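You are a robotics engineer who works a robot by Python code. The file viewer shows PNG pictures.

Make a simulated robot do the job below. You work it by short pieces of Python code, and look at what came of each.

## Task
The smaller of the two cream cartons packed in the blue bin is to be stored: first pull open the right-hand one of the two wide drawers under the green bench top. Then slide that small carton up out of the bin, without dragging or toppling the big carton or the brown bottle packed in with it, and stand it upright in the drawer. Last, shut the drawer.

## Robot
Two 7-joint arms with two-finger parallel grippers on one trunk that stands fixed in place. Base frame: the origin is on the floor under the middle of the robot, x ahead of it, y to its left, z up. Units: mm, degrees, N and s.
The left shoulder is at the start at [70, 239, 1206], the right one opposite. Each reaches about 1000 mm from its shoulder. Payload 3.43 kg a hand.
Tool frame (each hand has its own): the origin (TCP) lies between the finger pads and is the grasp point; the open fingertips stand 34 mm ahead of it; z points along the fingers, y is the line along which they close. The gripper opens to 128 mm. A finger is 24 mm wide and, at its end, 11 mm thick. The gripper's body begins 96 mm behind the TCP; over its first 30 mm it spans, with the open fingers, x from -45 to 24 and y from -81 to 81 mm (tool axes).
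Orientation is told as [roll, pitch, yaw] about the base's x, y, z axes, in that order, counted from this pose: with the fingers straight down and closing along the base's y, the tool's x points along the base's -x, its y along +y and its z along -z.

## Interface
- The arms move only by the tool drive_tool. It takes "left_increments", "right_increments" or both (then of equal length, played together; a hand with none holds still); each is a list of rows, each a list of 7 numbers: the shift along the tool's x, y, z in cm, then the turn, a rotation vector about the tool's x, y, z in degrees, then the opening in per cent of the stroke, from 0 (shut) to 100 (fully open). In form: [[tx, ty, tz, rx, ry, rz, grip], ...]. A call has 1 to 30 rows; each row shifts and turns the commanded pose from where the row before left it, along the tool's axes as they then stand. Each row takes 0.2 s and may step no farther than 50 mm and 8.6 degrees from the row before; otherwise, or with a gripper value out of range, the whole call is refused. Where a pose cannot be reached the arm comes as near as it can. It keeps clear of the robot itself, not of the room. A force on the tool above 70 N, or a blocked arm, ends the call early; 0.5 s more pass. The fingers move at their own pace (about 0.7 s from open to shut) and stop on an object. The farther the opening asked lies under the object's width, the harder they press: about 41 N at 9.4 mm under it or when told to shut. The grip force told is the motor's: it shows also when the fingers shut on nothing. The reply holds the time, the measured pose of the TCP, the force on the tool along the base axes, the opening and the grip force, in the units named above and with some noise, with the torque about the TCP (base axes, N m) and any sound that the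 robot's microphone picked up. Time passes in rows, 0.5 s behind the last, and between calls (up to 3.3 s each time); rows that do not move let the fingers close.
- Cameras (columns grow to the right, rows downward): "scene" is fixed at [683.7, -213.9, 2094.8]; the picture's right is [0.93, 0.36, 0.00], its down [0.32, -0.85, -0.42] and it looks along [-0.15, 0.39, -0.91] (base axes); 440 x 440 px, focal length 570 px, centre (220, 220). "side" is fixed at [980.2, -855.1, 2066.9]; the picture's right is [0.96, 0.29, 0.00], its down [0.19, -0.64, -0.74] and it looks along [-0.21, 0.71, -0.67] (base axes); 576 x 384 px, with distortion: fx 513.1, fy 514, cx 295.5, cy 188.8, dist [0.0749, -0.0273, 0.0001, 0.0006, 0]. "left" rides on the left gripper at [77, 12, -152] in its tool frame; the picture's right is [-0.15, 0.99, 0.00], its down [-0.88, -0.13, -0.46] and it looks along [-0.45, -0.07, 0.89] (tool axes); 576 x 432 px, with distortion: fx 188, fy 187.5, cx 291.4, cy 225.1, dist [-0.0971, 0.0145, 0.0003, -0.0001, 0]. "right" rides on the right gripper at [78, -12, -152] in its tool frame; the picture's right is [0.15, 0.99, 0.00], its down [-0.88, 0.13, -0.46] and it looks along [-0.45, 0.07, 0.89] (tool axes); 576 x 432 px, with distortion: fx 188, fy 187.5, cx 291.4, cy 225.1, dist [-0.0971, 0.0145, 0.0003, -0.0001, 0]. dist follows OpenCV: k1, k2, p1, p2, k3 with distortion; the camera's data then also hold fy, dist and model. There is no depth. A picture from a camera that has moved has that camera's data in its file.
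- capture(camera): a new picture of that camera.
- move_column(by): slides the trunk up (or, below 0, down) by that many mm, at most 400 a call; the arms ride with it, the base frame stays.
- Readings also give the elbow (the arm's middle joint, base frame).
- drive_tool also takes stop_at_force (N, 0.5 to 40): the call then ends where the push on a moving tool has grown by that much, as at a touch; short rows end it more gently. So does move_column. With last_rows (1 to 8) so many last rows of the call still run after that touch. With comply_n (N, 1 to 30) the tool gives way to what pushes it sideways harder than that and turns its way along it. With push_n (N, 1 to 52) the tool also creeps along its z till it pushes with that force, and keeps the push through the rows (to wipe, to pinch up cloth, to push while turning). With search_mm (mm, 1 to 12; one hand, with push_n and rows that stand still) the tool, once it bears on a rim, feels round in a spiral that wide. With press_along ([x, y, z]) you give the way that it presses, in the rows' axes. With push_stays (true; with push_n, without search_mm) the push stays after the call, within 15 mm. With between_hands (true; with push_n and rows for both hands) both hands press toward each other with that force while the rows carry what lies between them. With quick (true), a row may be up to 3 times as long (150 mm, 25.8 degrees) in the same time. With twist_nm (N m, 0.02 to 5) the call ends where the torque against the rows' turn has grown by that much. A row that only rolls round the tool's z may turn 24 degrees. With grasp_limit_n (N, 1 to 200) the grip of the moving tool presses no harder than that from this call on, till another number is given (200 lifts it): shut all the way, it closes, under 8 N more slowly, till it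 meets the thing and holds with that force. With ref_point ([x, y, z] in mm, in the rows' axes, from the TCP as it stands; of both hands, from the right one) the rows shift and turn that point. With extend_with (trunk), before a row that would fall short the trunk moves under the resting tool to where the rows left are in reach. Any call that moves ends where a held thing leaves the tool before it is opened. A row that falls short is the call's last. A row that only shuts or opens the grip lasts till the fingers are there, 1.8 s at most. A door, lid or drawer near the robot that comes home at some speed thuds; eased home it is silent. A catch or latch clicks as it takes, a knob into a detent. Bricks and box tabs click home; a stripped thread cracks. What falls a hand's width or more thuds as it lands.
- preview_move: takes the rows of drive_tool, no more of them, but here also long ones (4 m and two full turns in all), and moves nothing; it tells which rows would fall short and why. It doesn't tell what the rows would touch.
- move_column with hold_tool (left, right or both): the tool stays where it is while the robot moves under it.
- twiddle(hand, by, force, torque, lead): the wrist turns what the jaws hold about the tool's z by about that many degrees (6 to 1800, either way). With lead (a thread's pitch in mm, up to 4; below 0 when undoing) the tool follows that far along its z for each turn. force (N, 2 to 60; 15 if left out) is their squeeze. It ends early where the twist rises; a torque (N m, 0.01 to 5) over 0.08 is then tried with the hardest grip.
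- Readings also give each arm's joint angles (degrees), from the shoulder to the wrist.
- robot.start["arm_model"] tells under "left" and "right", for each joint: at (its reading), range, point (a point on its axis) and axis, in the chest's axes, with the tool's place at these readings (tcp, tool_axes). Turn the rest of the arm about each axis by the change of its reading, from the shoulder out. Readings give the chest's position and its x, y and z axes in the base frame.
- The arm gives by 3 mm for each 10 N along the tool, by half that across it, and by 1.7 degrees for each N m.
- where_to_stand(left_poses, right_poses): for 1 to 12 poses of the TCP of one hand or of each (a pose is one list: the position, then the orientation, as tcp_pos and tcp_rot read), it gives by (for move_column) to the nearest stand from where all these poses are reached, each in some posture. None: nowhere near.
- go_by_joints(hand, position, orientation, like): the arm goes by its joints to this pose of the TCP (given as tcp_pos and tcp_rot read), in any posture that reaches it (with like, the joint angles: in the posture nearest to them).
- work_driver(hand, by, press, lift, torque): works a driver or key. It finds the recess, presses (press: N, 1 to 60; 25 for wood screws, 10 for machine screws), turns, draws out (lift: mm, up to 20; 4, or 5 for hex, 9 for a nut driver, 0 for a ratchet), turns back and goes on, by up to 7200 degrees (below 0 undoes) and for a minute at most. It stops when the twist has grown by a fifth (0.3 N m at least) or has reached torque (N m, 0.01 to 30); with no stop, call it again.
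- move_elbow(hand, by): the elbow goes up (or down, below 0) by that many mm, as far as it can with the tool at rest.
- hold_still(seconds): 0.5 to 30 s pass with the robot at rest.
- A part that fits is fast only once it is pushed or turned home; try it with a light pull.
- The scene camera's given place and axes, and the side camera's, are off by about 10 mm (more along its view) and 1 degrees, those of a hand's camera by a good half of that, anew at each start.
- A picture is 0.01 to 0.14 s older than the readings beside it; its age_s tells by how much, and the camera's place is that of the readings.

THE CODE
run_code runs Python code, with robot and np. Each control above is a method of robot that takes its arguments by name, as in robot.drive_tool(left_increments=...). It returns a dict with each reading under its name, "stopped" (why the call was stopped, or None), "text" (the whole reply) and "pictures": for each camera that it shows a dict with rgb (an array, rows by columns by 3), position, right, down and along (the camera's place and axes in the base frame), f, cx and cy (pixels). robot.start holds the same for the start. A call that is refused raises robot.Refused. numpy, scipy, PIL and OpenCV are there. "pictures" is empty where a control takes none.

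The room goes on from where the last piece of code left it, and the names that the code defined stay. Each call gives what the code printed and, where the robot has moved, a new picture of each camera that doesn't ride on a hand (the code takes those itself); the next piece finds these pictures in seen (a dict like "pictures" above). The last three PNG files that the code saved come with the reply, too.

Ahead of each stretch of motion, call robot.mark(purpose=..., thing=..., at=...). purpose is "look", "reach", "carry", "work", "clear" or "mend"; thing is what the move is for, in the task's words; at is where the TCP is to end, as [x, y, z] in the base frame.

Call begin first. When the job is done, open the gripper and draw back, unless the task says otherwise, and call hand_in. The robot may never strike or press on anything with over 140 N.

Request:
begin()

```text
The code runs in /workdir/runs/start0.
t: 0.0
left_tcp_pos: [438.8, 412.8, 1200.1]
left_tcp_rot: [0.0, 0.1, 0.0]
left_ft_force: [-0.6, 0.3, 0.3]
left_wrist_torque: [-0.02, -0.01, 0.0]
left_grip_width: 128.1
left_grip_force: 0.0
left_joint angles: [-8.9, 126.4, 21.8, 116.3, 126.5, -82.8, 34.1]
left_elbow: [139.8, 576.3, 1462.3]
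right_tcp_pos: [719.1, -56.6, 1111.6]
right_tcp_rot: [-0.1, 0.2, 0.0]
right_ft_force: [-0.3, -0.2, 1.1]
right_wrist_torque: [0.01, 0.03, 0.01]
right_grip_width: 128.1
right_grip_force: 0.1
right_joint angles: [98.8, 12.3, -81.8, 63.8, -86.7, 102.6, -127.5]
right_elbow: [489.4, -301.0, 1275.9]
trunk travel left (down, up): [-686.0, 254.0]
chest position: [5.0, 2.5, 1206.2]
chest axes: [[1.0, 0.0002, -0.0038], [-0.0002, 1.0, -0.0014], [0.0038, 0.0014, 1.0]]
at 0 s; pictures: scene, side
```

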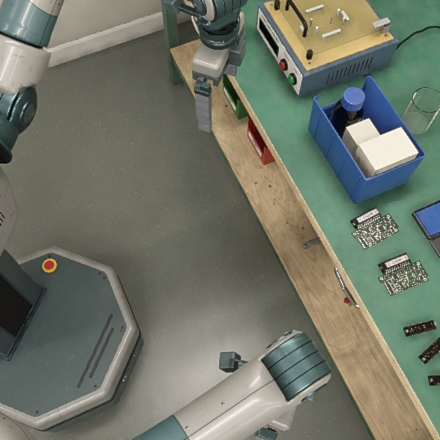

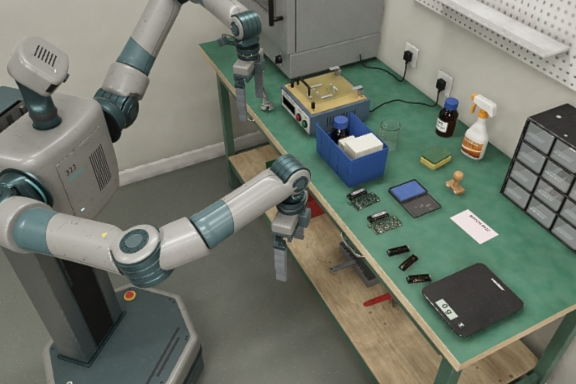

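```python
from PIL import Image
import cv2
print(robot.start.keys())
print(robot.start['arm_model'])
P={}
for c in ['scene','side','left','right']:
    r=robot.capture(camera=c)
    P[c]=r['pictures'][c]
    print(c,{k:v for k,v in P[c].items() if k!='rgb'})
def save(p,name,s=2,box=None):
    im=Image.fromarray(np.asarray(p['rgb']).astype(np.uint8))
    if box: im=im.crop(box)
    im=im.resize((int(im.width*s),int(im.height*s)),Image.LANCZOS); im.save(name)
save(P['side'],'side.png',2.5);save(P['left'],'left.png',2);save(P['right'],'right.png',2)
```

```text
dict_keys(['stopped', 'text', 't', 'left_tcp_pos', 'left_tcp_rot', 'left_ft_force', 'left_wrist_torque', 'left_grip_width', 'left_grip_force', 'left_joint angles', 'left_elbow', 'right_tcp_pos', 'right_tcp_rot', 'right_ft_force', 'right_wrist_torque', 'right_grip_width', 'right_grip_force', 'right_joint angles', 'right_elbow', 'trunk travel left (down, up)', 'chest position', 'chest axes', 'pictures', 'arm_model'])
{'left': {'at': [-8.89, 126.37, 21.83, 116.3, 126.53, -82.81, 34.05], 'range': [[-66.0, 170.0], [-23.0, 147.0], [-147.0, 147.0], [2.0, 144.0], [-164.0, 164.0], [-115.0, 115.0], [-172.0, 172.0]], 'point': [[65.4, 161.6, 0.8], [65.4, 237.7, 1.0], [76.8, 341.1, 76.4], [135.0, 575.1, 257.7], [240.3, 535.8, 264.1], [428.8, 408.9, 236.6], [429.2, 409.0, 181.6]], 'axis': [[0.0, -1.0, -0.0014], [0.9886, 0.0002, -0.1506], [-0.0893, -0.8044, -0.5873], [0.255, 0.5516, -0.7942], [-0.8236, 0.5543, 0.1205], [-0.5589, -0.8292, -0.0059], [-0.0073, -0.0022, 1.0]], 'slides': [False, False, False, False, False, False, False], 'tcp': [430.5, 409.4, 0.6], 'tool_axes': [[-1.0, -0.0012, -0.0073], [-0.0012, 1.0, 0.0022], [0.0073, 0.0022, -1.0]]}, 'right': {'at': [98.76, 12.26, -81.85, 63.81, -86.74, 102.59, -127.47], 'range': [[-66.0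, 170.0], [-23.0, 147.0], [-147.0, 147.0], [2.0, 144.0], [-164.0, 164.0], [-115.0, 115.0], [-172.0, 172.0]], 'point': [[65.4, -165.0, 0.4], [65.4, -241.2, 0.3], [189.4, -268.5, 19.8], [484.9, -300.6, 71.1], [574.3, -237.4, 97.2], [709.9, -60.3, 148.3], [710.3, -60.1, 93.3]], 'axis': [[0.0, -1.0, -0.0014], [0.156, 0.0014, -0.9878], [0.9652, -0.2125, 0.1522], [-0.1842, -0.14, 0.9729], [0.5924, 0.774, 0.2235], [-0.7935, 0.6085, -0.0042], [0.0068, 0.0019, -1.0]], 'slides': [False, False, False, False, False, False, False], 'tcp': [711.5, -59.8, -87.7], 'tool_axes': [[-1.0, 0.0001, -0.0068], [0.0001, 1.0, 0.0019], [0.0068, 0.0019, -1.0]]}}
scene {'position': array([ 683.7, -213.9, 2094.8]), 'right': array([0.9348, 0.3552, 0.    ]), 'down': array([ 0.3225, -0.8487, -0.4192]), 'along': array([-0.1489,  0.3919, -0.9079]), 'f': 569.7, 'cx': 220.0, 'cy': 220.0, 'age_s': 0.054}
side {'position': array([ 980.2, -855.1, 2066.9]), 'right': array([0.9583, 0.2857, 0.    ]), 'down': array([ 0.1914, -0.6421, -0.7424]), 'along': array([-0.2121,  0.7114, -0.67  ]), 'f': 513.1, 'cx': 295.5, 'cy': 188.8, 'fy': 514.0, 'dist': array([ 0.0749, -0.0273,  0.0001,  0.0006,  0.    ]), 'model': 'radial', 'age_s': 0.031}
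left {'position': array([ 362.7,  423.7, 1352.5]), 'right': array([ 0.1437,  0.9896, -0.0015]), 'down': array([ 0.8812, -0.1273,  0.4552]), 'along': array([ 0.4503, -0.0667, -0.8904]), 'f': 188.0, 'cx': 291.4, 'cy': 225.1, 'fy': 187.5, 'dist': array([-0.0971,  0.0145,  0.0003, -0.0001,  0.    ]), 'model': 'radial', 'age_s': 0.053}
right {'position': array([ 643.2,  -66.8, 1265.1]), 'right': array([-1.464e-01,  9.892e-01,  1.000e-04]), 'down': array([0.8815, 0.1304, 0.4537]), 'along': array([ 0.4488,  0.0665, -0.8911]), 'f': 188.0, 'cx': 291.4, 'cy': 225.1, 'fy': 187.5, 'dist': array([-0.0971,  0.0145,  0.0003, -0.0001,  0.    ]), 'model': 'radial', 'age_s': 0.034}
at 0 s; pictures: side.png, left.png, right.png
```

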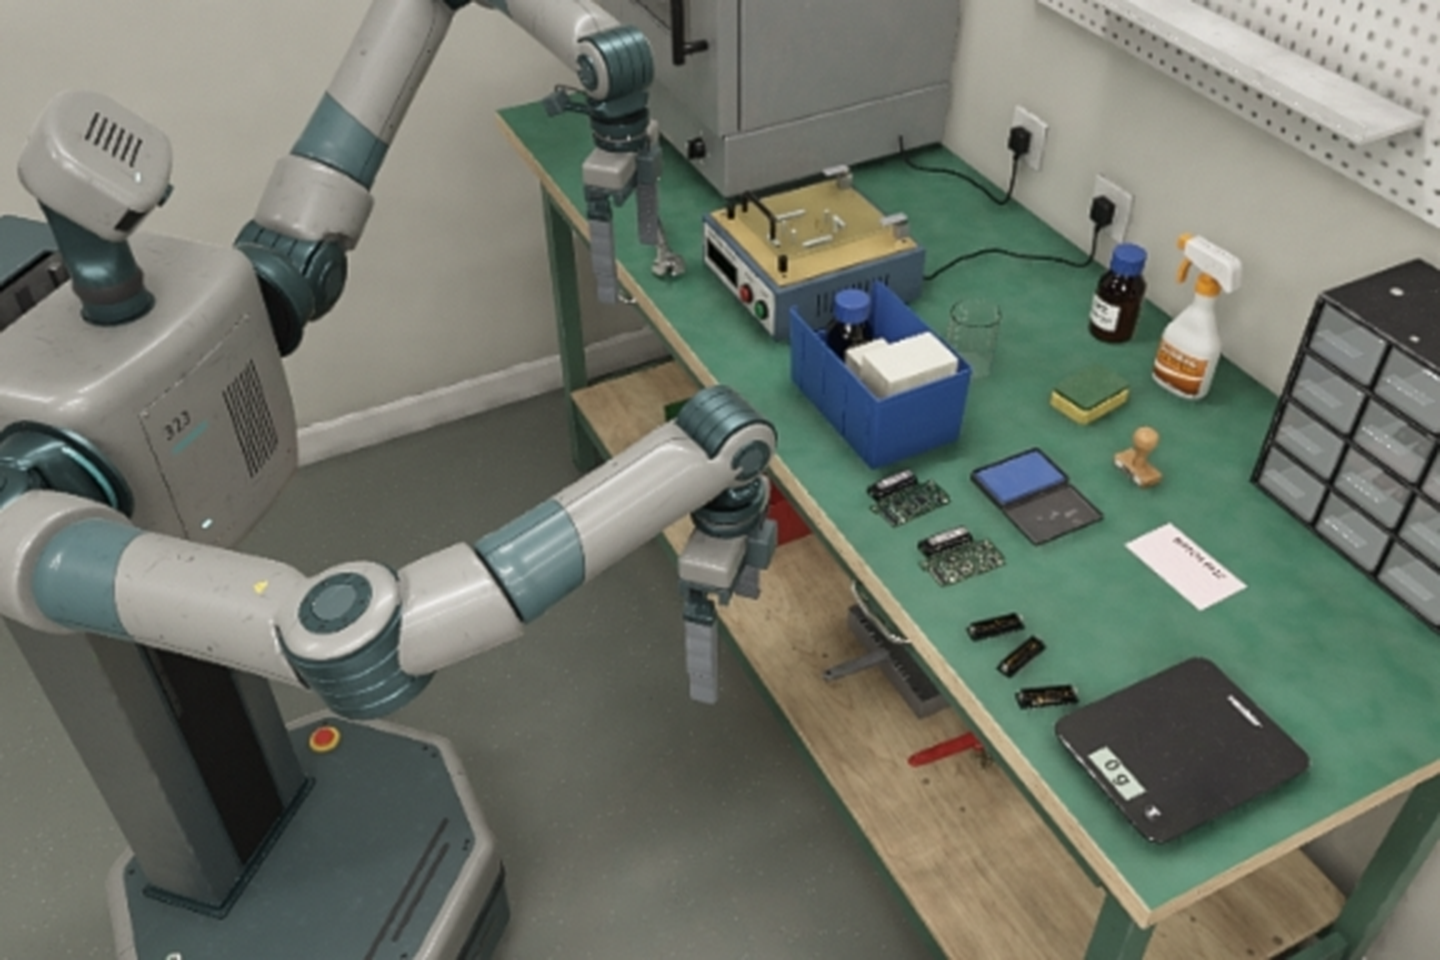

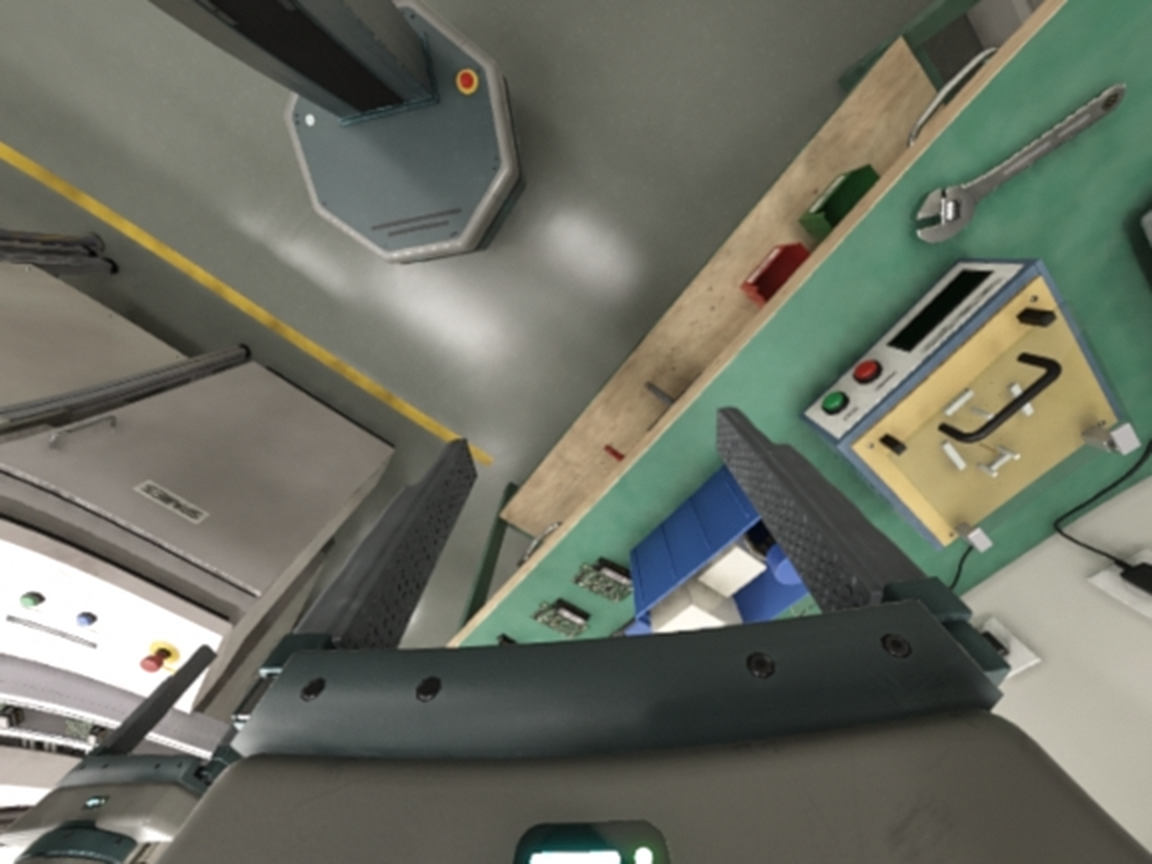

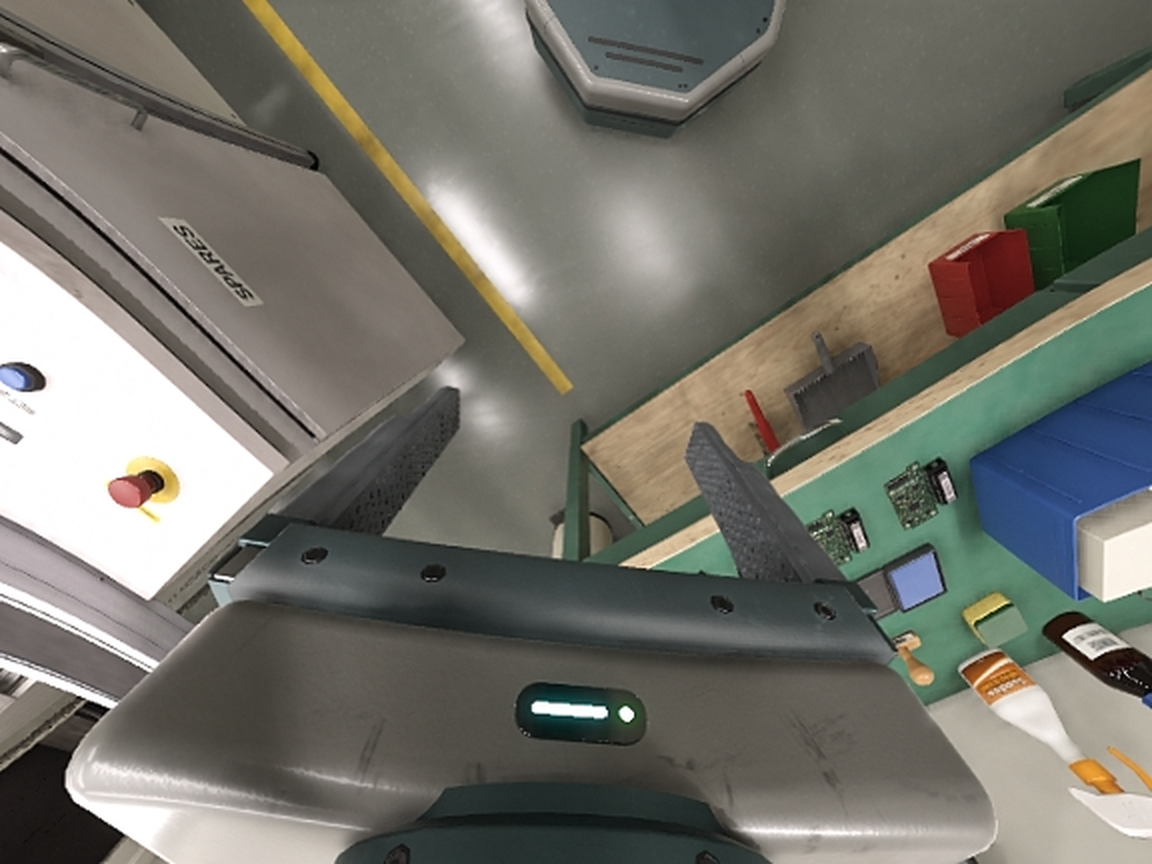

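```python
from PIL import ImageDraw
from scipy.spatial.transform import Rotation as Rot
def Kd(p):
    K=np.array([[p['f'],0,p['cx']],[0,p.get('fy',p['f']),p['cy']],[0,0,1.]]); d=np.array(p.get('dist',np.zeros(5)),float); return K,d
def Rc(p):
    R=np.array([p['right'],p['down'],p['along']],float).T
    u,s,vt=np.linalg.svd(R); return u@vt
def ray(p,uv):
    K,d=Kd(p)
    x=cv2.undistortPointsIter(np.array([[uv]],float),K,d,None,None,(cv2.TERM_CRITERIA_COUNT|cv2.TERM_CRITERIA_EPS,100,1e-9))[0,0]
    v=Rc(p)@np.array([x[0],x[1],1]); return np.array(p['position'],float),v/np.linalg.norm(v)
def proj(p,X):
    K,d=Kd(p); X=np.atleast_2d(np.array(X,float)); Y=(X-p['position'])@Rc(p)
    return cv2.projectPoints(Y,np.zeros(3),np.zeros(3),K,d)[0][:,0]
def onz(p,uv,z):
    o,v=ray(p,uv); return o+v*(z-o[2])/v[2]
def tri(obs):
    A=np.zeros((3,3));b=np.zeros(3);rs=[ray(p,uv) for p,uv in obs]
    for o,v in rs:
        M=np.eye(3)-np.outer(v,v);A+=M;b+=M@o
    X=np.linalg.solve(A,b)
    return X,[round(float(np.linalg.norm(np.cross(X-o,v))),1) for o,v in rs]
def zoom(p,name,box,s=6,pts=None,step=10,gamma=1):
    a=np.asarray(p['rgb']).astype(float)
    a=(255*(a/255)**gamma).astype(np.uint8)
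    im=Image.fromarray(a).crop(box)
    im=im.resize((int(im.width*s),int(im.height*s)),Image.BICUBIC)
    d=ImageDraw.Draw(im)
    for x in range((box[0]//step+1)*step,box[2],step):
        X=(x-box[0]+.5)*s; d.line([X,0,X,8],fill=(255,255,0)); d.text((X+2,8),str(x),fill=(255,255,0))
    for y in range((box[1]//step+1)*step,box[3],step):
        Y=(y-box[1]+.5)*s; d.line([0,Y,8,Y],fill=(255,255,0)); d.text((10,Y-5),str(y),fill=(255,255,0))
    if pts is not None:
        for u,v in pts:
            X=(u-box[0]+.5)*s;Y=(v-box[1]+.5)*s; d.ellipse([X-2,Y-2,X+2,Y+2],fill=(255,0,0))
    im.save(name)
np.set_printoptions(precision=1,suppress=True)
def avg(c,n=6):
    ps=[robot.capture(camera=c)['pictures'][c] for i in range(n)]
    p=dict(ps[-1]); p['rgb']=np.mean([np.asarray(q['rgb'],float) for q in ps],0)
    for k in ['position','right','down','along']: p[k]=np.mean([q[k] for q in ps],0)
    return p
P={c:avg(c) for c in P}
zoom(P['scene'],'a.png',(290,60,440,220),7)
zoom(P['side'],'b.png',(300,95,420,200),9)
zoom(P['scene'],'c.png',(290,190,440,340),7)
```

```text
at 0 s; pictures: a.png, b.png, c.png
```

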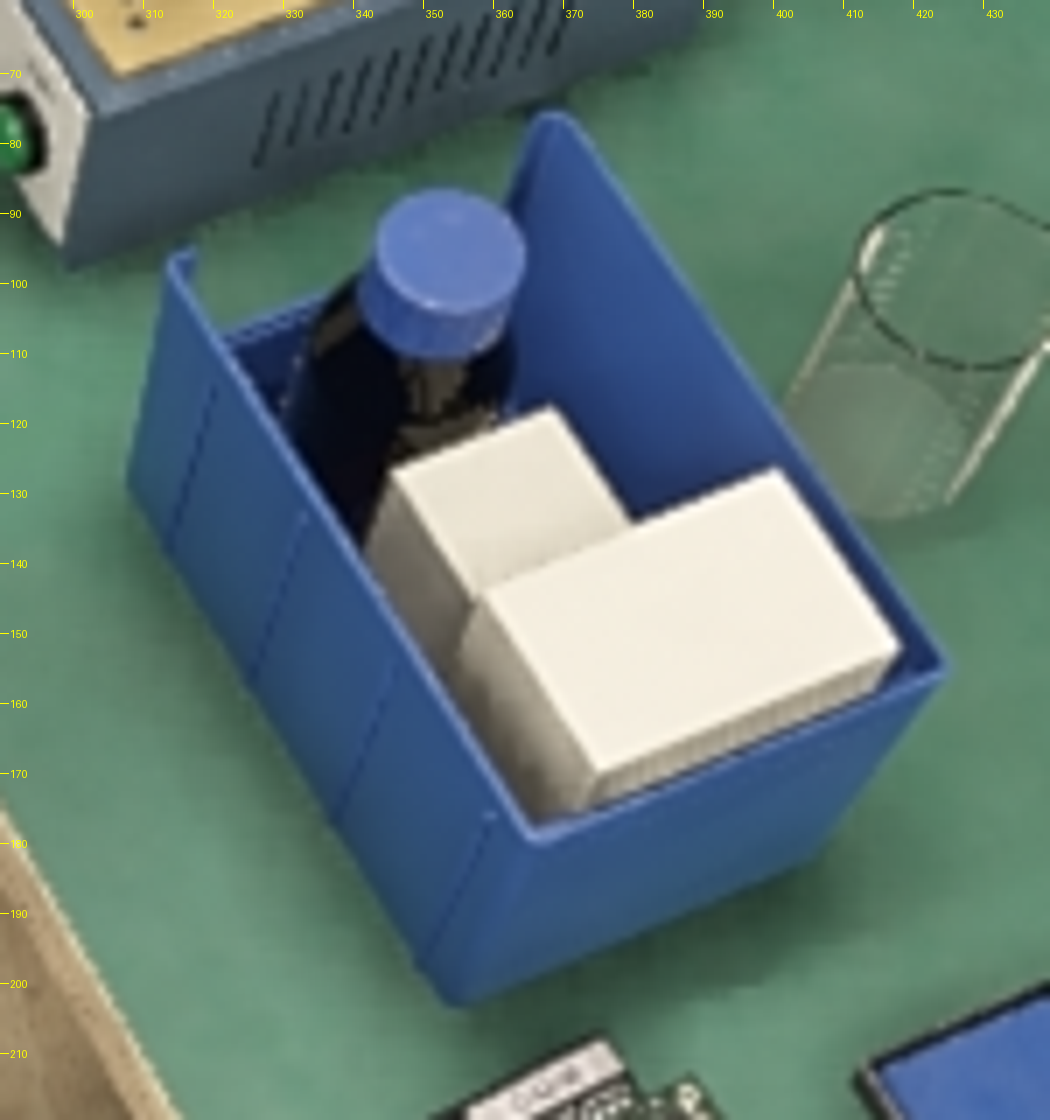

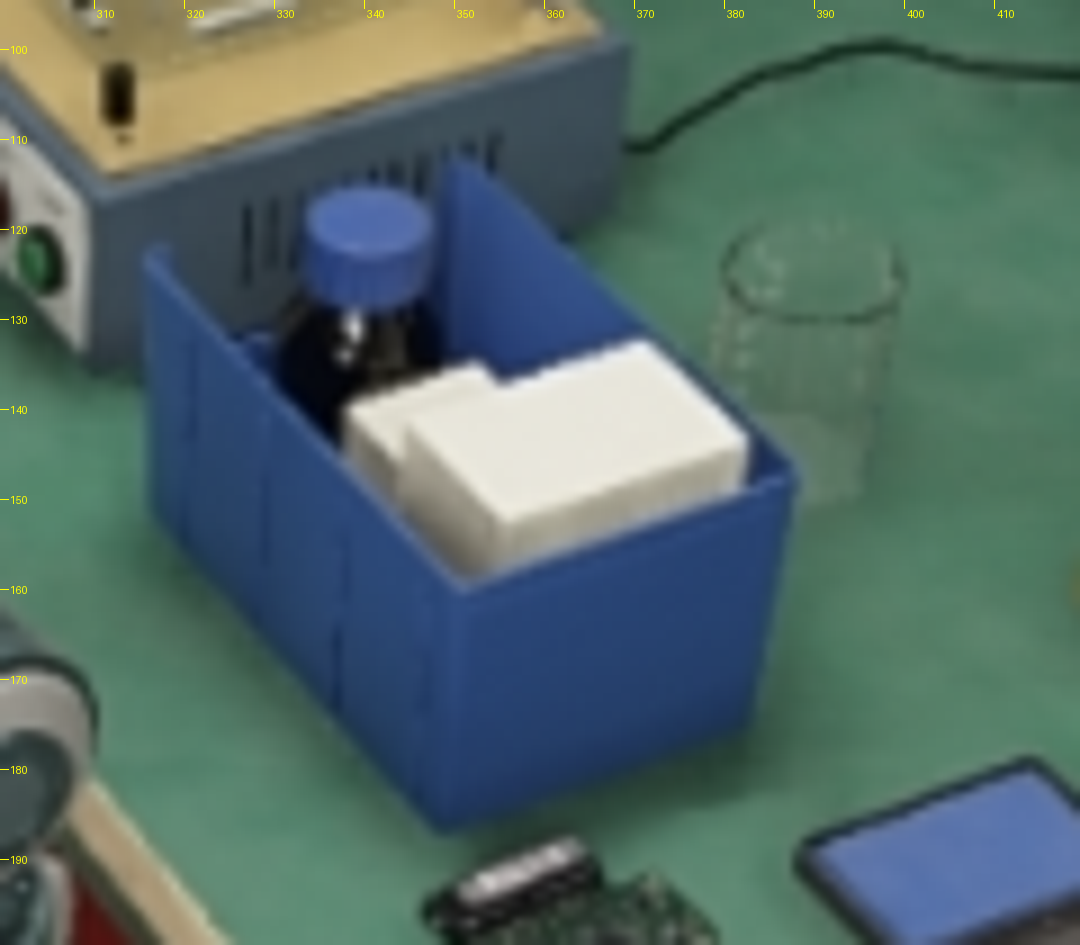

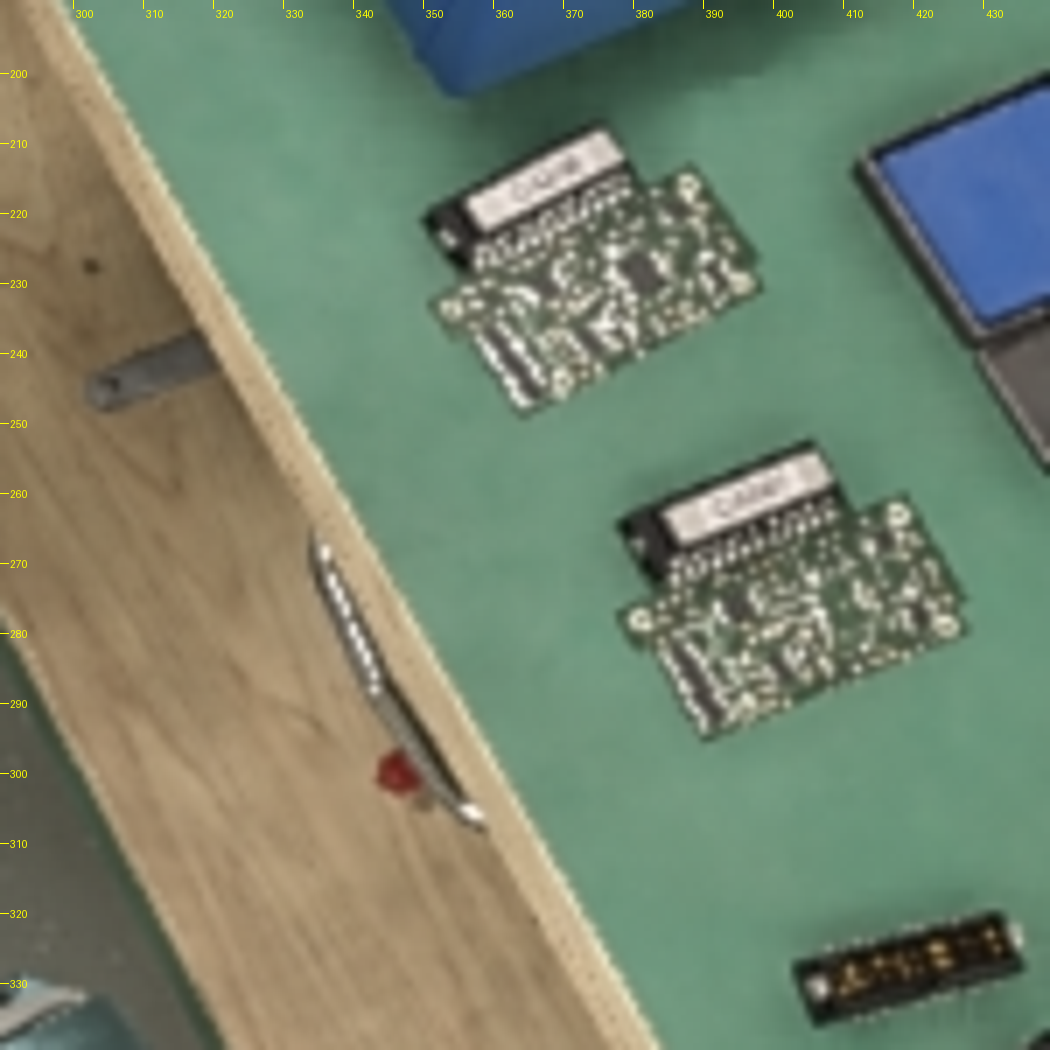

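```python
zoom(P['side'],'a.png',(320,170,460,300),8)
zoom(P['right'],'b.png',(360,130,576,330),5.5,gamma=.8)
zoom(P['left'],'c.png',(240,170,450,330),5.5,gamma=.8)
```

```text
at 0 s; pictures: a.png, b.png, c.png
```

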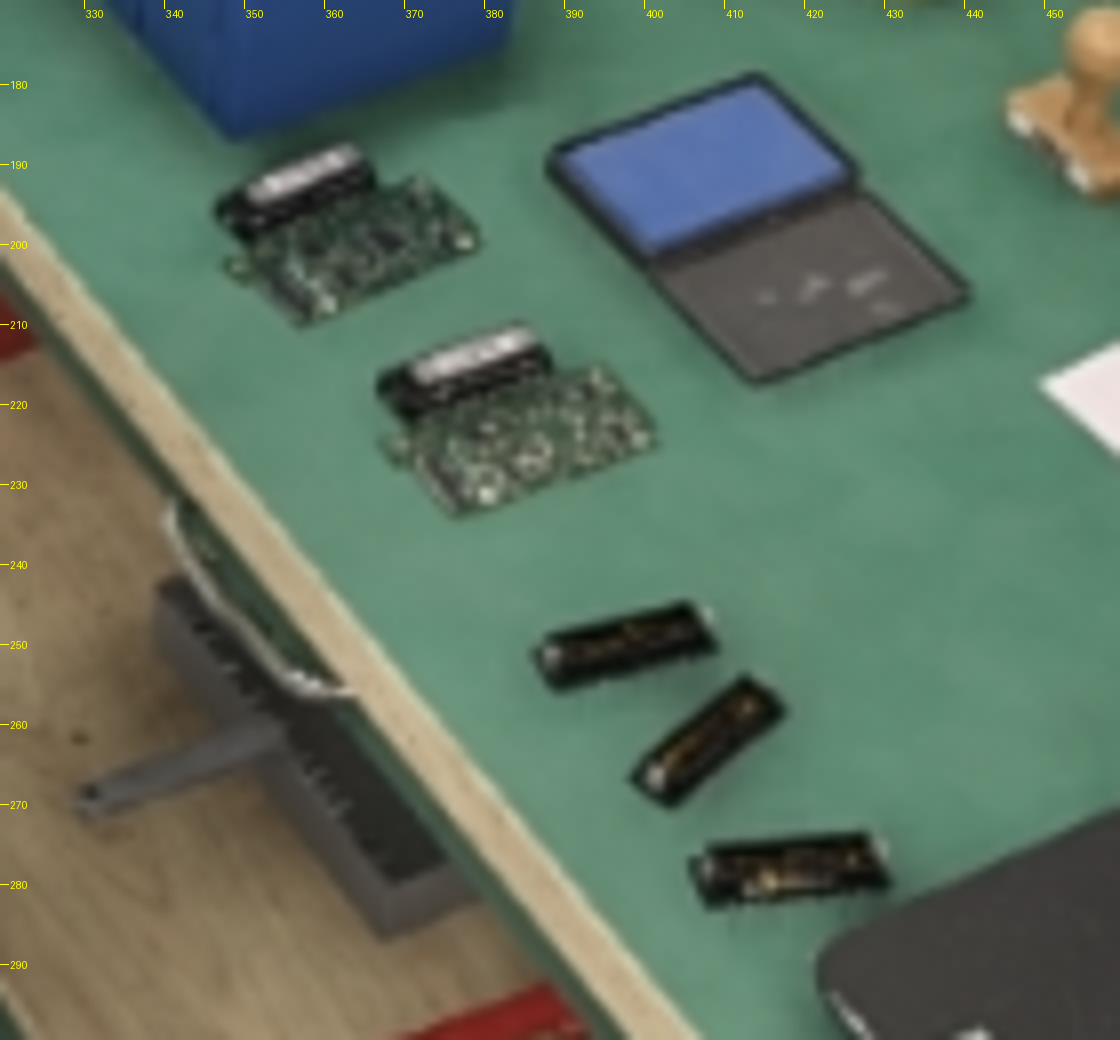

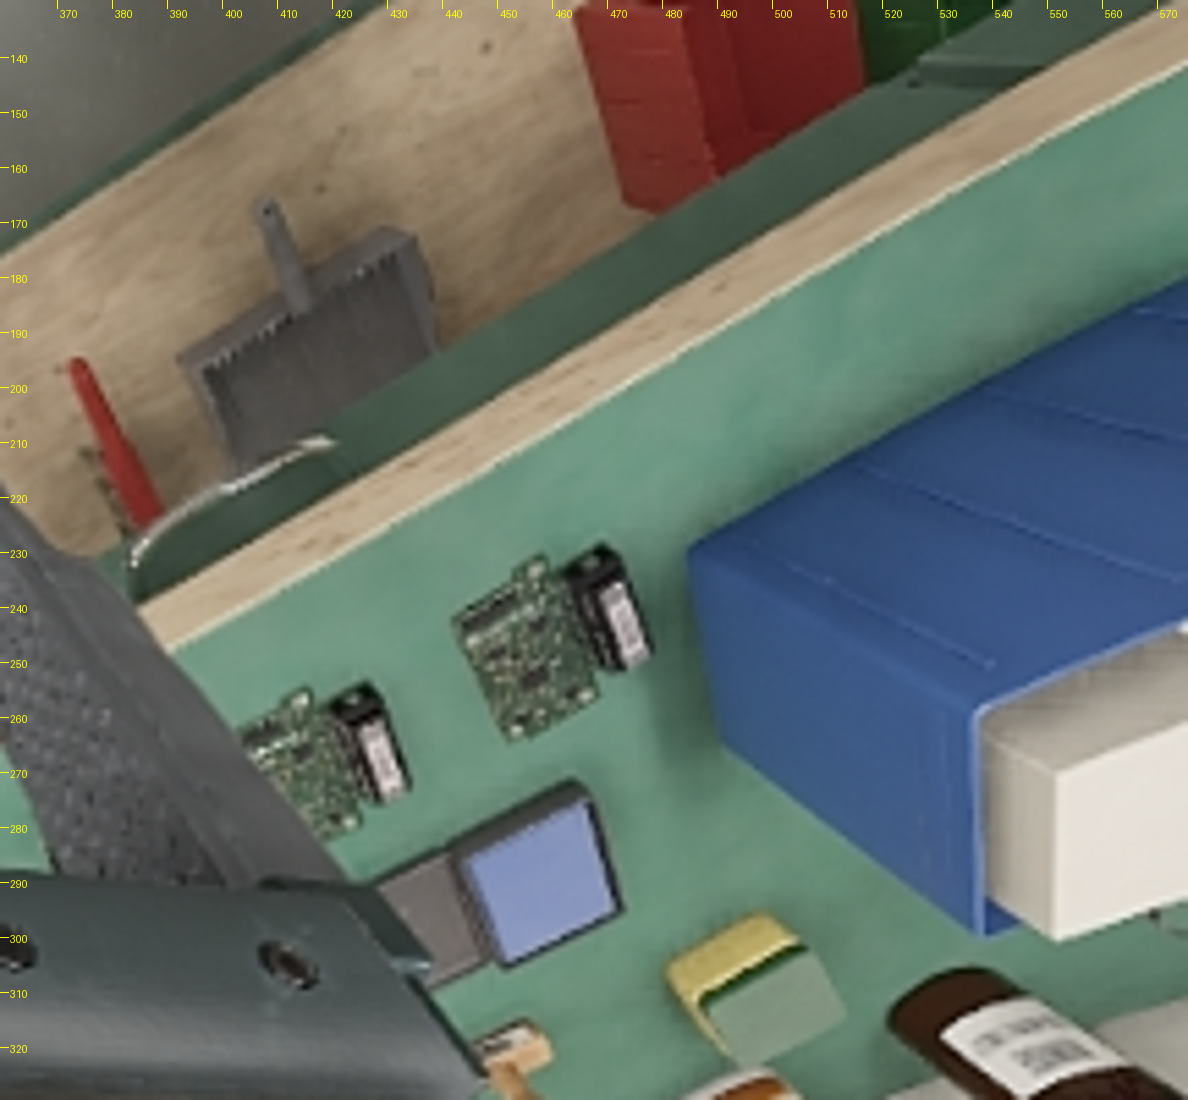

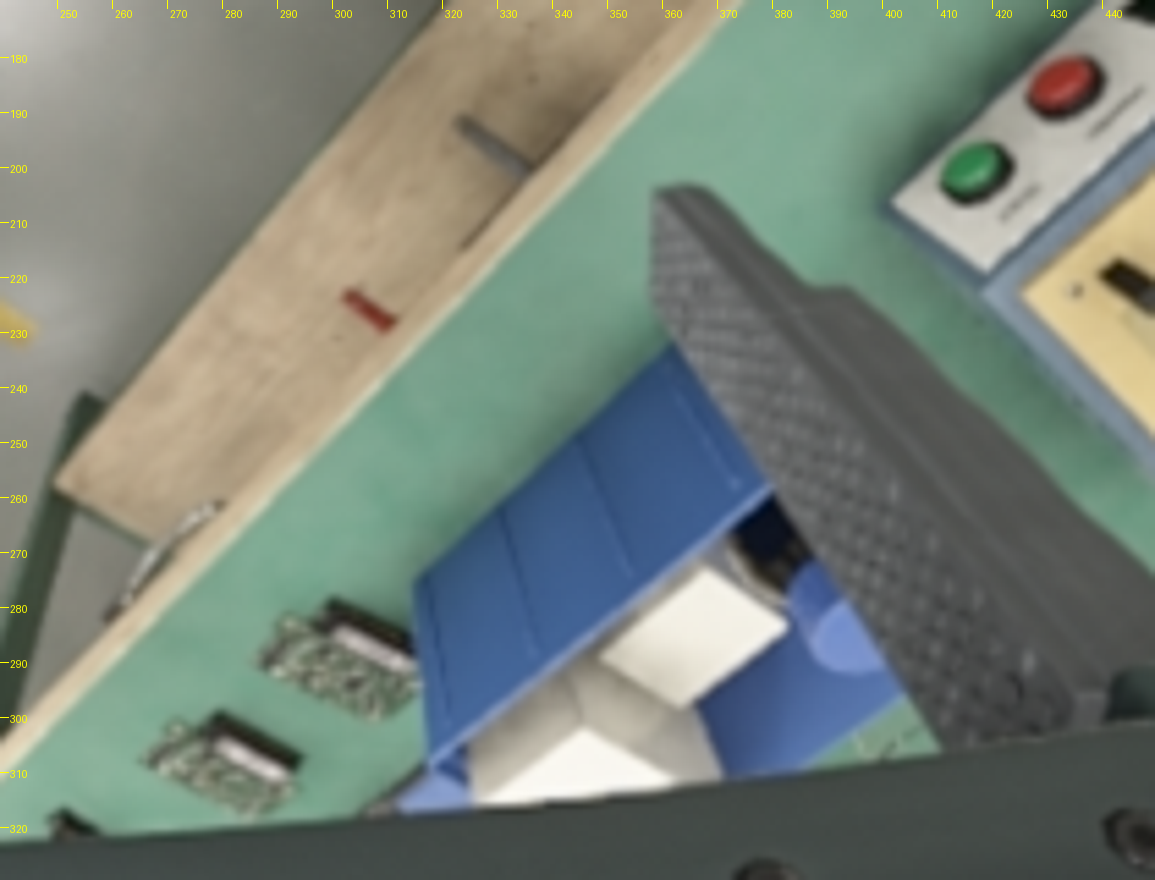

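```python
R0=np.diag([-1.,1,-1])
def Rof(rpy): return Rot.from_euler('xyz',rpy,degrees=True).as_matrix()@R0
def rpyof(R): return Rot.from_matrix(R@R0.T).as_euler('xyz',degrees=True)
S=robot.start
def tips(pos,rot,w):
    R=Rof(rot); return [np.array(pos)+R@np.array([x,sy*(w/2+y),34]) for sy in(-1,1) for x in(-12,12) for y in (0,11)]
tl=tips(S['left_tcp_pos'],S['left_tcp_rot'],128);tr=tips(S['right_tcp_pos'],S['right_tcp_rot'],128)
zoom(P['side'],'a.png',(210,40,300,140),9,pts=proj(P['side'],tl))
zoom(P['side'],'b.png',(250,200,330,300),9,pts=proj(P['side'],tr))
zoom(P['scene'],'c.png',(170,30,310,150),8,pts=proj(P['scene'],tl))
```

```text
at 0 s; pictures: a.png, b.png, c.png
```

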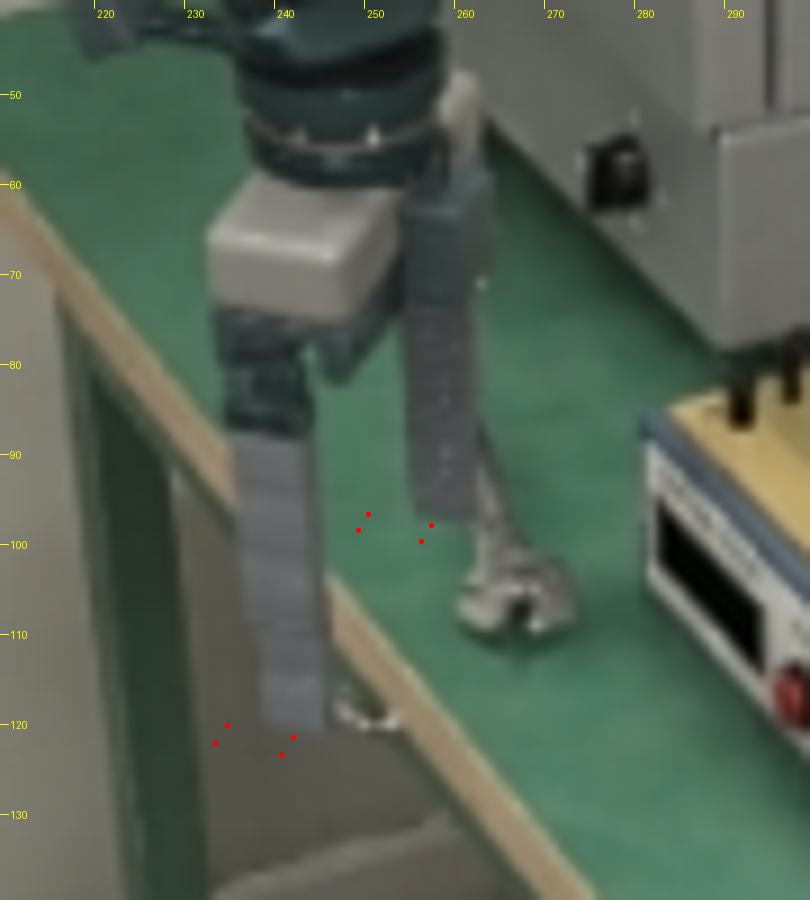

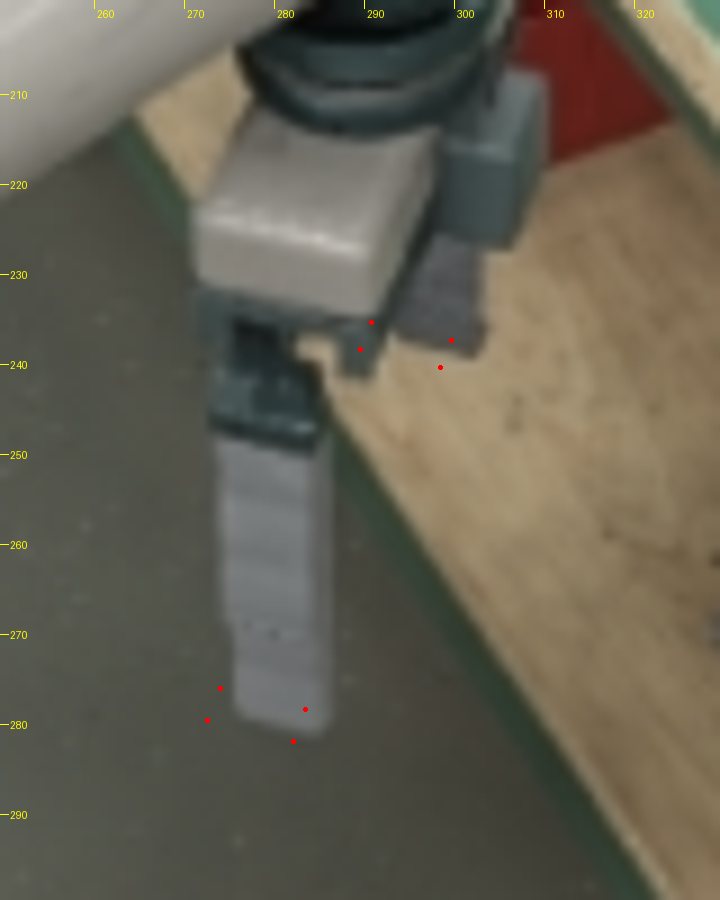

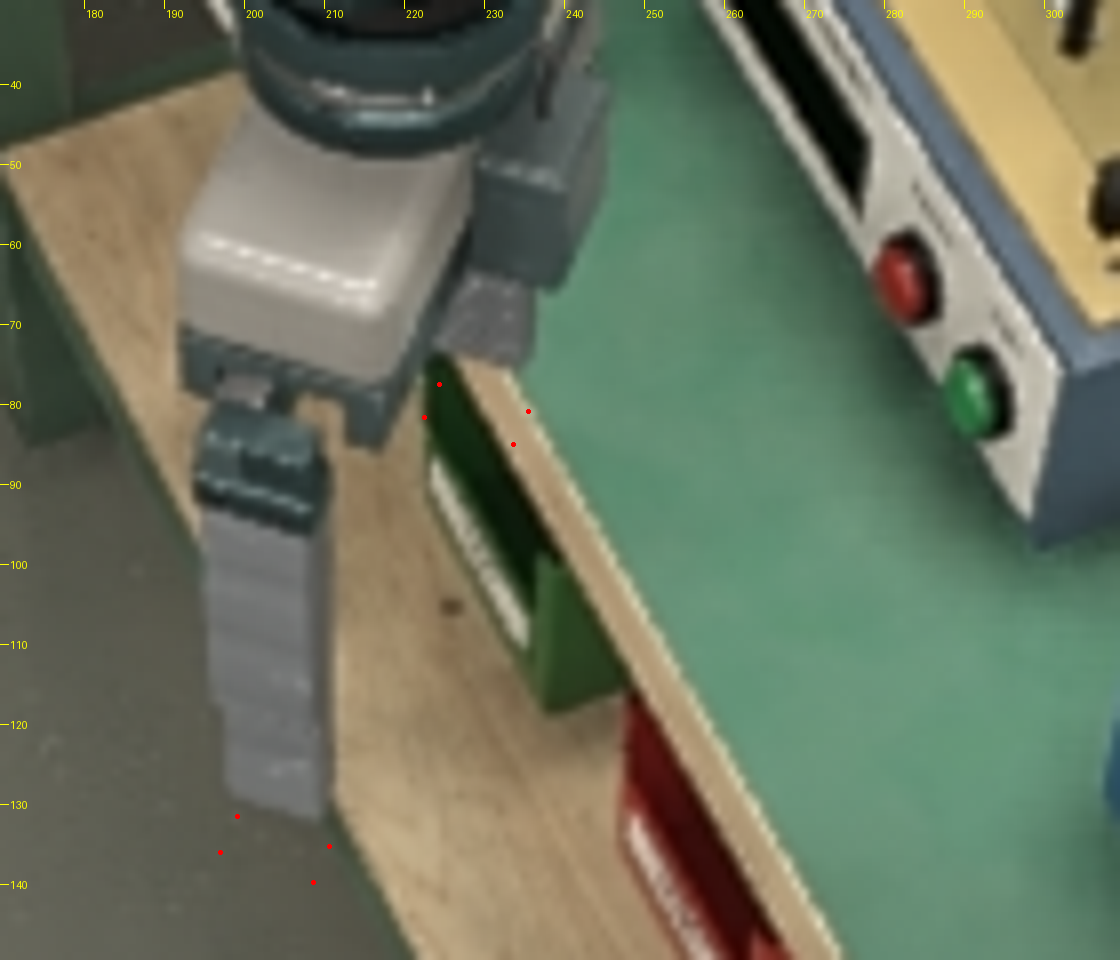

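```python
from scipy.optimize import least_squares
def Z(b,s): return lambda X,Y:(b[0]+X/s-.5,b[1]+Y/s-.5)
obs=[]
def add(cam,z,**k):
    for n,xy in k.items(): obs.append((cam,n,z(*xy)))
add('scene',Z((290,60),7),binFR=(535,838),binBR=(945,665),binFRb=(455,1006),bigFL=(483,593),bigBL=(777,467),bigBR=(899,649),bigFR=(599,771),smFL=(391,470),smBL=(551,406),cap=(451,248),binFL=(173,260),binBL=(555,114))
add('side',Z((300,95),9),binFR=(466,588),binBR=(795,474),binFRb=(443,832),bigFL=(406,418),bigBL=(645,340),bigBR=(747,438),bigFR=(505,520),smFL=(345,407),smBL=(478,362),cap=(368,218),green=(35,262),binFL=(150,252),binBL=(465,160))
add('right',Z((360,130),5.5),binFR=(977,712),binBR=(982,934),binFRb=(690,550),bigFR=(1057,769),bigBR=(1057,940),p1FL=(536,568),p1BL=(586,695),p1BR=(517,730),p2FL=(301,699),p2BL=(349,820),dust=(268,210),padFL=(582,795),padBL=(616,909),padBR=(507,961),padFR=(465,850))
add('scene',Z((290,190),7),p1FL=(452,308),p1BL=(688,185),p1BR=(741,282),p2FL=(640,620),p2BL=(898,515),p2BR=(946,625),dust=(112,385),padFL=(878,160),padFR=(987,319))
add('side',Z((320,170),8),p1FL=(237,267),p1BL=(420,187),p1BR=(464,241),p2FL=(397,447),p2BL=(597,377),p2BR=(640,437),dust=(93,797),padFL=(565,160),padBL=(755,85),padBR=(840,170),padFR=(650,252))
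add('left',Z((240,170),5.5),smFL=(706,567),smBL=(788,625),bigFL=(584,728),binFR=(432,765),binFRb=(415,582),green=(973,167),dust=(465,125))
add('scene',Z((170,30),8),green=(968,398))
add('side',Z((210,40),9),Lm=(292,729),Lp=(445,518))
add('side',Z((250,200),9),Rm=(278,728),Rp=(435,349))
add('scene',Z((170,30),8),Lm=(272,809),Lp=(475,358))
def tipc(pos,rot,y): return np.array(pos)+Rof(rot)@np.array([0,y,34])
known={'Lm':tipc(S['left_tcp_pos'],S['left_tcp_rot'],-75),'Lp':tipc(S['left_tcp_pos'],S['left_tcp_rot'],64),'Rm':tipc(S['right_tcp_pos'],S['right_tcp_rot'],-75),'Rp':tipc(S['right_tcp_pos'],S['right_tcp_rot'],64)}
def corr(p,x):
    q=dict(p);R=Rc(p);q['position']=np.array(p['position'])+R@x[:3];R=R@Rot.from_rotvec(np.radians(x[3:])).as_matrix()
    q['right'],q['down'],q['along']=R.T;return q
cams=['scene','side','left','right']
def base(c): return c.split('_')[0]
def BA():
    names=sorted({n for c,n,uv in obs if n not in known and sum(1 for o in obs if o[1]==n)>1})
    X0=np.array([tri([(P[c],uv) for c,m,uv in obs if m==n])[0] for n in names])
    use=[o for o in obs if o[1] in names or o[1] in known]
    def res(x):
        cx={c:x[6*i:6*i+6] for i,c in enumerate(cams)}
        Q={c:corr(P[c],cx[base(c)]) for c in {o[0] for o in use}};X=dict(zip(names,x[24:].reshape(-1,3)));X.update(known)
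        r=[(proj(Q[c],X[n])[0]-uv)/.5 for c,n,uv in use]
        for c in cams:
            k=1 if c in('scene','side') else .55
            r.append(cx[c]/(k*np.array([7,7,12,.6,.6,.6])))
        return np.concatenate(r)
    s=least_squares(res,np.r_[np.zeros(24),X0.ravel()],loss='soft_l1',f_scale=2)
    cx={c:s.x[6*i:6*i+6] for i,c in enumerate(cams)}
    e=s.fun[:2*len(use)].reshape(-1,2)*.5
    print('rms',np.sqrt((e**2).mean()),[(o[0],o[1],ee) for o,ee in zip(use,e) if np.abs(ee).max()>.9])
    return cx,dict(zip(names,s.x[24:].reshape(-1,3)))
CX,X=BA()
for c in cams: print(c,np.round(CX[c],2).tolist())
for n in X: print(n,X[n])
Q={c:corr(P[c],CX[c]) for c in cams}
```

```text
rms 0.18208108566181727 []
scene [-9.07, -0.22, 20.47, -0.61, 0.35, 0.29]
side [4.82, 3.06, 10.41, 0.0, -0.71, -0.64]
left [-4.01, -6.65, 7.16, -0.05, -0.13, -0.52]
right [0.41, -0.26, -5.41, 0.19, -0.01, -0.04]
bigBL [ 800.4  570.8 1041.9]
bigBR [ 848.5  518.4 1044.5]
bigFL [ 727.2  494.4 1043.7]
bigFR [ 774.8  448.  1041.6]
binBL [ 703.9  693.  1024.3]
binBR [ 866.7  531.1 1024.5]
binFL [ 603.4  591.1 1027.2]
binFR [ 765.2  429.6 1024.5]
binFRb [765.5 434.  903. ]
cap [ 685.   610.8 1047.1]
dust [700.6 554.  306.1]
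green [530.6 679.4 951. ]
p1BL [845.5 428.7 903. ]
p1BR [869.1 400.8 904.2]
p1FL [784.8 359.7 903.1]
p2BL [933.6 341.  902.3]
p2BR [954.5 309.1 906.4]
p2FL [866.2 279.  902.7]
padBL [968.3 521.9 915.5]
padBR [1009.1  474.3  918. ]
padFL [899.7 455.6 910. ]
padFR [944.  414.1 906.7]
smBL [732.5 602.6 995.3]
smFL [690.4 561.  994.6]
at 0 s; pictures: none, as the robot has not moved
```

```python
zs=Z((290,190),7);zd=Z((320,170),8);zr=Z((360,130),5.5);zl=Z((240,170),5.5)
E=[onz(Q['scene'],zs(58,0),901),onz(Q['scene'],zs(662,1045),901),onz(Q['scene'],Z((170,30),8)(843,955),901),onz(Q['side'],zd(0,185),901),onz(Q['side'],zd(700,1038),901),onz(Q['side'],(1150/2.5-.5,912/2.5-.5),901),onz(Q['side'],(498/2.5-.5,111/2.5-.5),901),onz(Q['right'],zr(170,653),901),onz(Q['right'],zr(1185,62),901),onz(Q['left'],zl(745,0),901),onz(Q['left'],zl(0,772),901)]
E=np.array(E);print(E)
m=E.mean(0);u_,s_,vt=np.linalg.svd(E-m);U=vt[0]*np.sign(vt[0][0]);print(np.degrees(np.arctan2(U[1],U[0])))
V=np.array([-U[1],U[0],0]);W=np.array([0,0,1.]);B=np.array([U,V,W]).T
def tb(x): return np.array(x)@B
def fb(x): return np.array(x,float)@B.T
print(tb(E))
for n in X: print(n,tb(X[n]))
print('small',[tb(onz(Q['left'],zl(*p),995)) for p in [(706,567),(788,625),(682,707),(601,657)]])
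for z in (840,820,800,780,760):
    print(z,'scene',[tb(onz(Q['scene'],zs(*p),z))[:2] for p in[(320,545),(380,698),(478,820)]],'side',[tb(onz(Q['side'],zd(*p),z))[:2] for p in [(170,510),(222,612),(352,693)]],'right',[tb(onz(Q['right'],zr(*p),z))[:2] for p in[(332,442),(222,490),(133,565)]],'left',[tb(onz(Q['left'],zl(*p),z))[:2] for p in[(218,506),(155,552),(108,615)]])
print(tb(S['right_tcp_pos']),tb(S['left_tcp_pos']),tb([70,-239,1206]),tb([70,239,1206]))
```

```text
[[ 634.   422.8  901. ]
 [ 904.1  153.3  901. ]
 [ 550.1  508.2  901. ]
 [ 678.5  379.8  901. ]
 [1017.9   40.6  901. ]
 [1164.4 -108.8  901. ]
 [-165.4 1228.4  901. ]
 [ 851.6  206.4  901. ]
 [ 544.9  510.3  901. ]
 [ 463.9  600.   901. ]
 [ 896.9  155.2  901. ]]
-45.17080143738092
[[ 147.1  747.7  901. ]
 [ 528.7  749.3  901. ]
 [  27.4  748.4  901. ]
 [ 209.   749.   901. ]
 [ 688.8  750.5  901. ]
 [ 898.1  749.   901. ]
 [-987.8  748.7  901. ]
 [ 454.   749.5  901. ]
 [  22.3  746.2  901. ]
 [ -98.5  752.   901. ]
 [ 522.2  745.5  901. ]]
bigBL [ 159.4  970.1 1041.9]
bigBR [ 230.6  967.2 1044.5]
bigFL [ 162.   864.3 1043.7]
bigFR [ 228.5  865.3 1041.6]
binBL [   4.8  987.8 1024.3]
binBR [ 234.4  989.1 1024.5]
binFL [   6.2  844.7 1027.2]
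binFR [ 234.8  845.6 1024.5]
binFRb [231.8 848.9 903. ]
cap [  49.7  916.4 1047.1]
dust [101.1 887.4 306.1]
green [-107.8  855.2  951. ]
p1BL [292.1 901.9 903. ]
p1BR [328.5 898.9 904.2]
p1FL [298.2 810.1 903.1]
p2BL [416.3 902.6 902.3]
p2BR [453.7 894.8 906.4]
p2FL [412.8 811.  902.7]
padBL [ 312.5 1054.7  915.5]
padBR [ 375.1 1050.   918. ]
padFL [311.2 959.3 910. ]
padFR [371.8 961.4 906.7]
smBL [ 89.1 944.3 995.3]
smFL [ 88.9 885.2 994.6]
small [array([ 89. , 884.5, 995. ]), array([ 89.5, 943.9, 995. ]), array([156.4, 944.3, 995. ]), array([156.2, 886.5, 995. ])]
840 scene [array([335.9, 754.5]), array([389.6, 746.6]), array([437.8, 755.1])] side [array([352.4, 749.3]), array([408.5, 739.3]), array([466.7, 762.1])] right [array([335.1, 742.5]), array([389.3, 733.8]), array([441.6, 745.5])] left [array([297.3, 755.1]), array([351.4, 744.9]), array([415.4, 750.5])]
820 scene [array([331.3, 761.3]), array([385.9, 753.4]), array([434.8, 762. ])] side [array([336.9, 760. ]), array([394. , 749.8]), array([453., 773.])] right [array([327.5, 758.1]), array([384.2, 749. ]), array([438.9, 761.2])] left [array([310.9, 763.2]), array([367.1, 752.7]), array([433.6, 758.4])]
800 scene [array([326.7, 768.2]), array([382.1, 760.1]), array([431.8, 768.8])] side [array([321.4, 770.7]), array([379.4, 760.4]), array([439.4, 783.9])] right [array([319.9, 773.7]), array([379.1, 764.2]), array([436.3, 777. ])] left [array([324.5, 771.3]), array([382.9, 760.4]), array([451.9, 766.3])]
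780 scene [array([322.1, 775.1]), array([378.3, 766.9]), array([428.8, 775.7])] side [array([305.9, 781.4]), array([364.8, 770.9]), array([425.8, 794.8])] right [array([312.3, 789.3]), array([374. , 779.4]), array([433.6, 792.7])] left [array([338. , 779.4]), array([398.6, 768.1]), array([470.2, 774.3])]
760 scene [array([317.4, 782. ]), array([374.6, 773.6]), array([425.9, 782.6])] side [array([290.5, 792.1]), array([350.3, 781.4]), array([412.2, 805.7])] right [array([304.7, 804.9]), array([368.9, 794.6]), array([430.9, 808.5])] left [array([351.6, 787.5]), array([414.3, 775.8]), array([488.5, 782.2])]
[ 547.1  470.1 1111.6] [  16.6  602.2 1200.1] [ 218.9 -118.8 1206. ] [-120.2  218.1 1206. ]
at 0 s; pictures: none, as the robot has not moved
```

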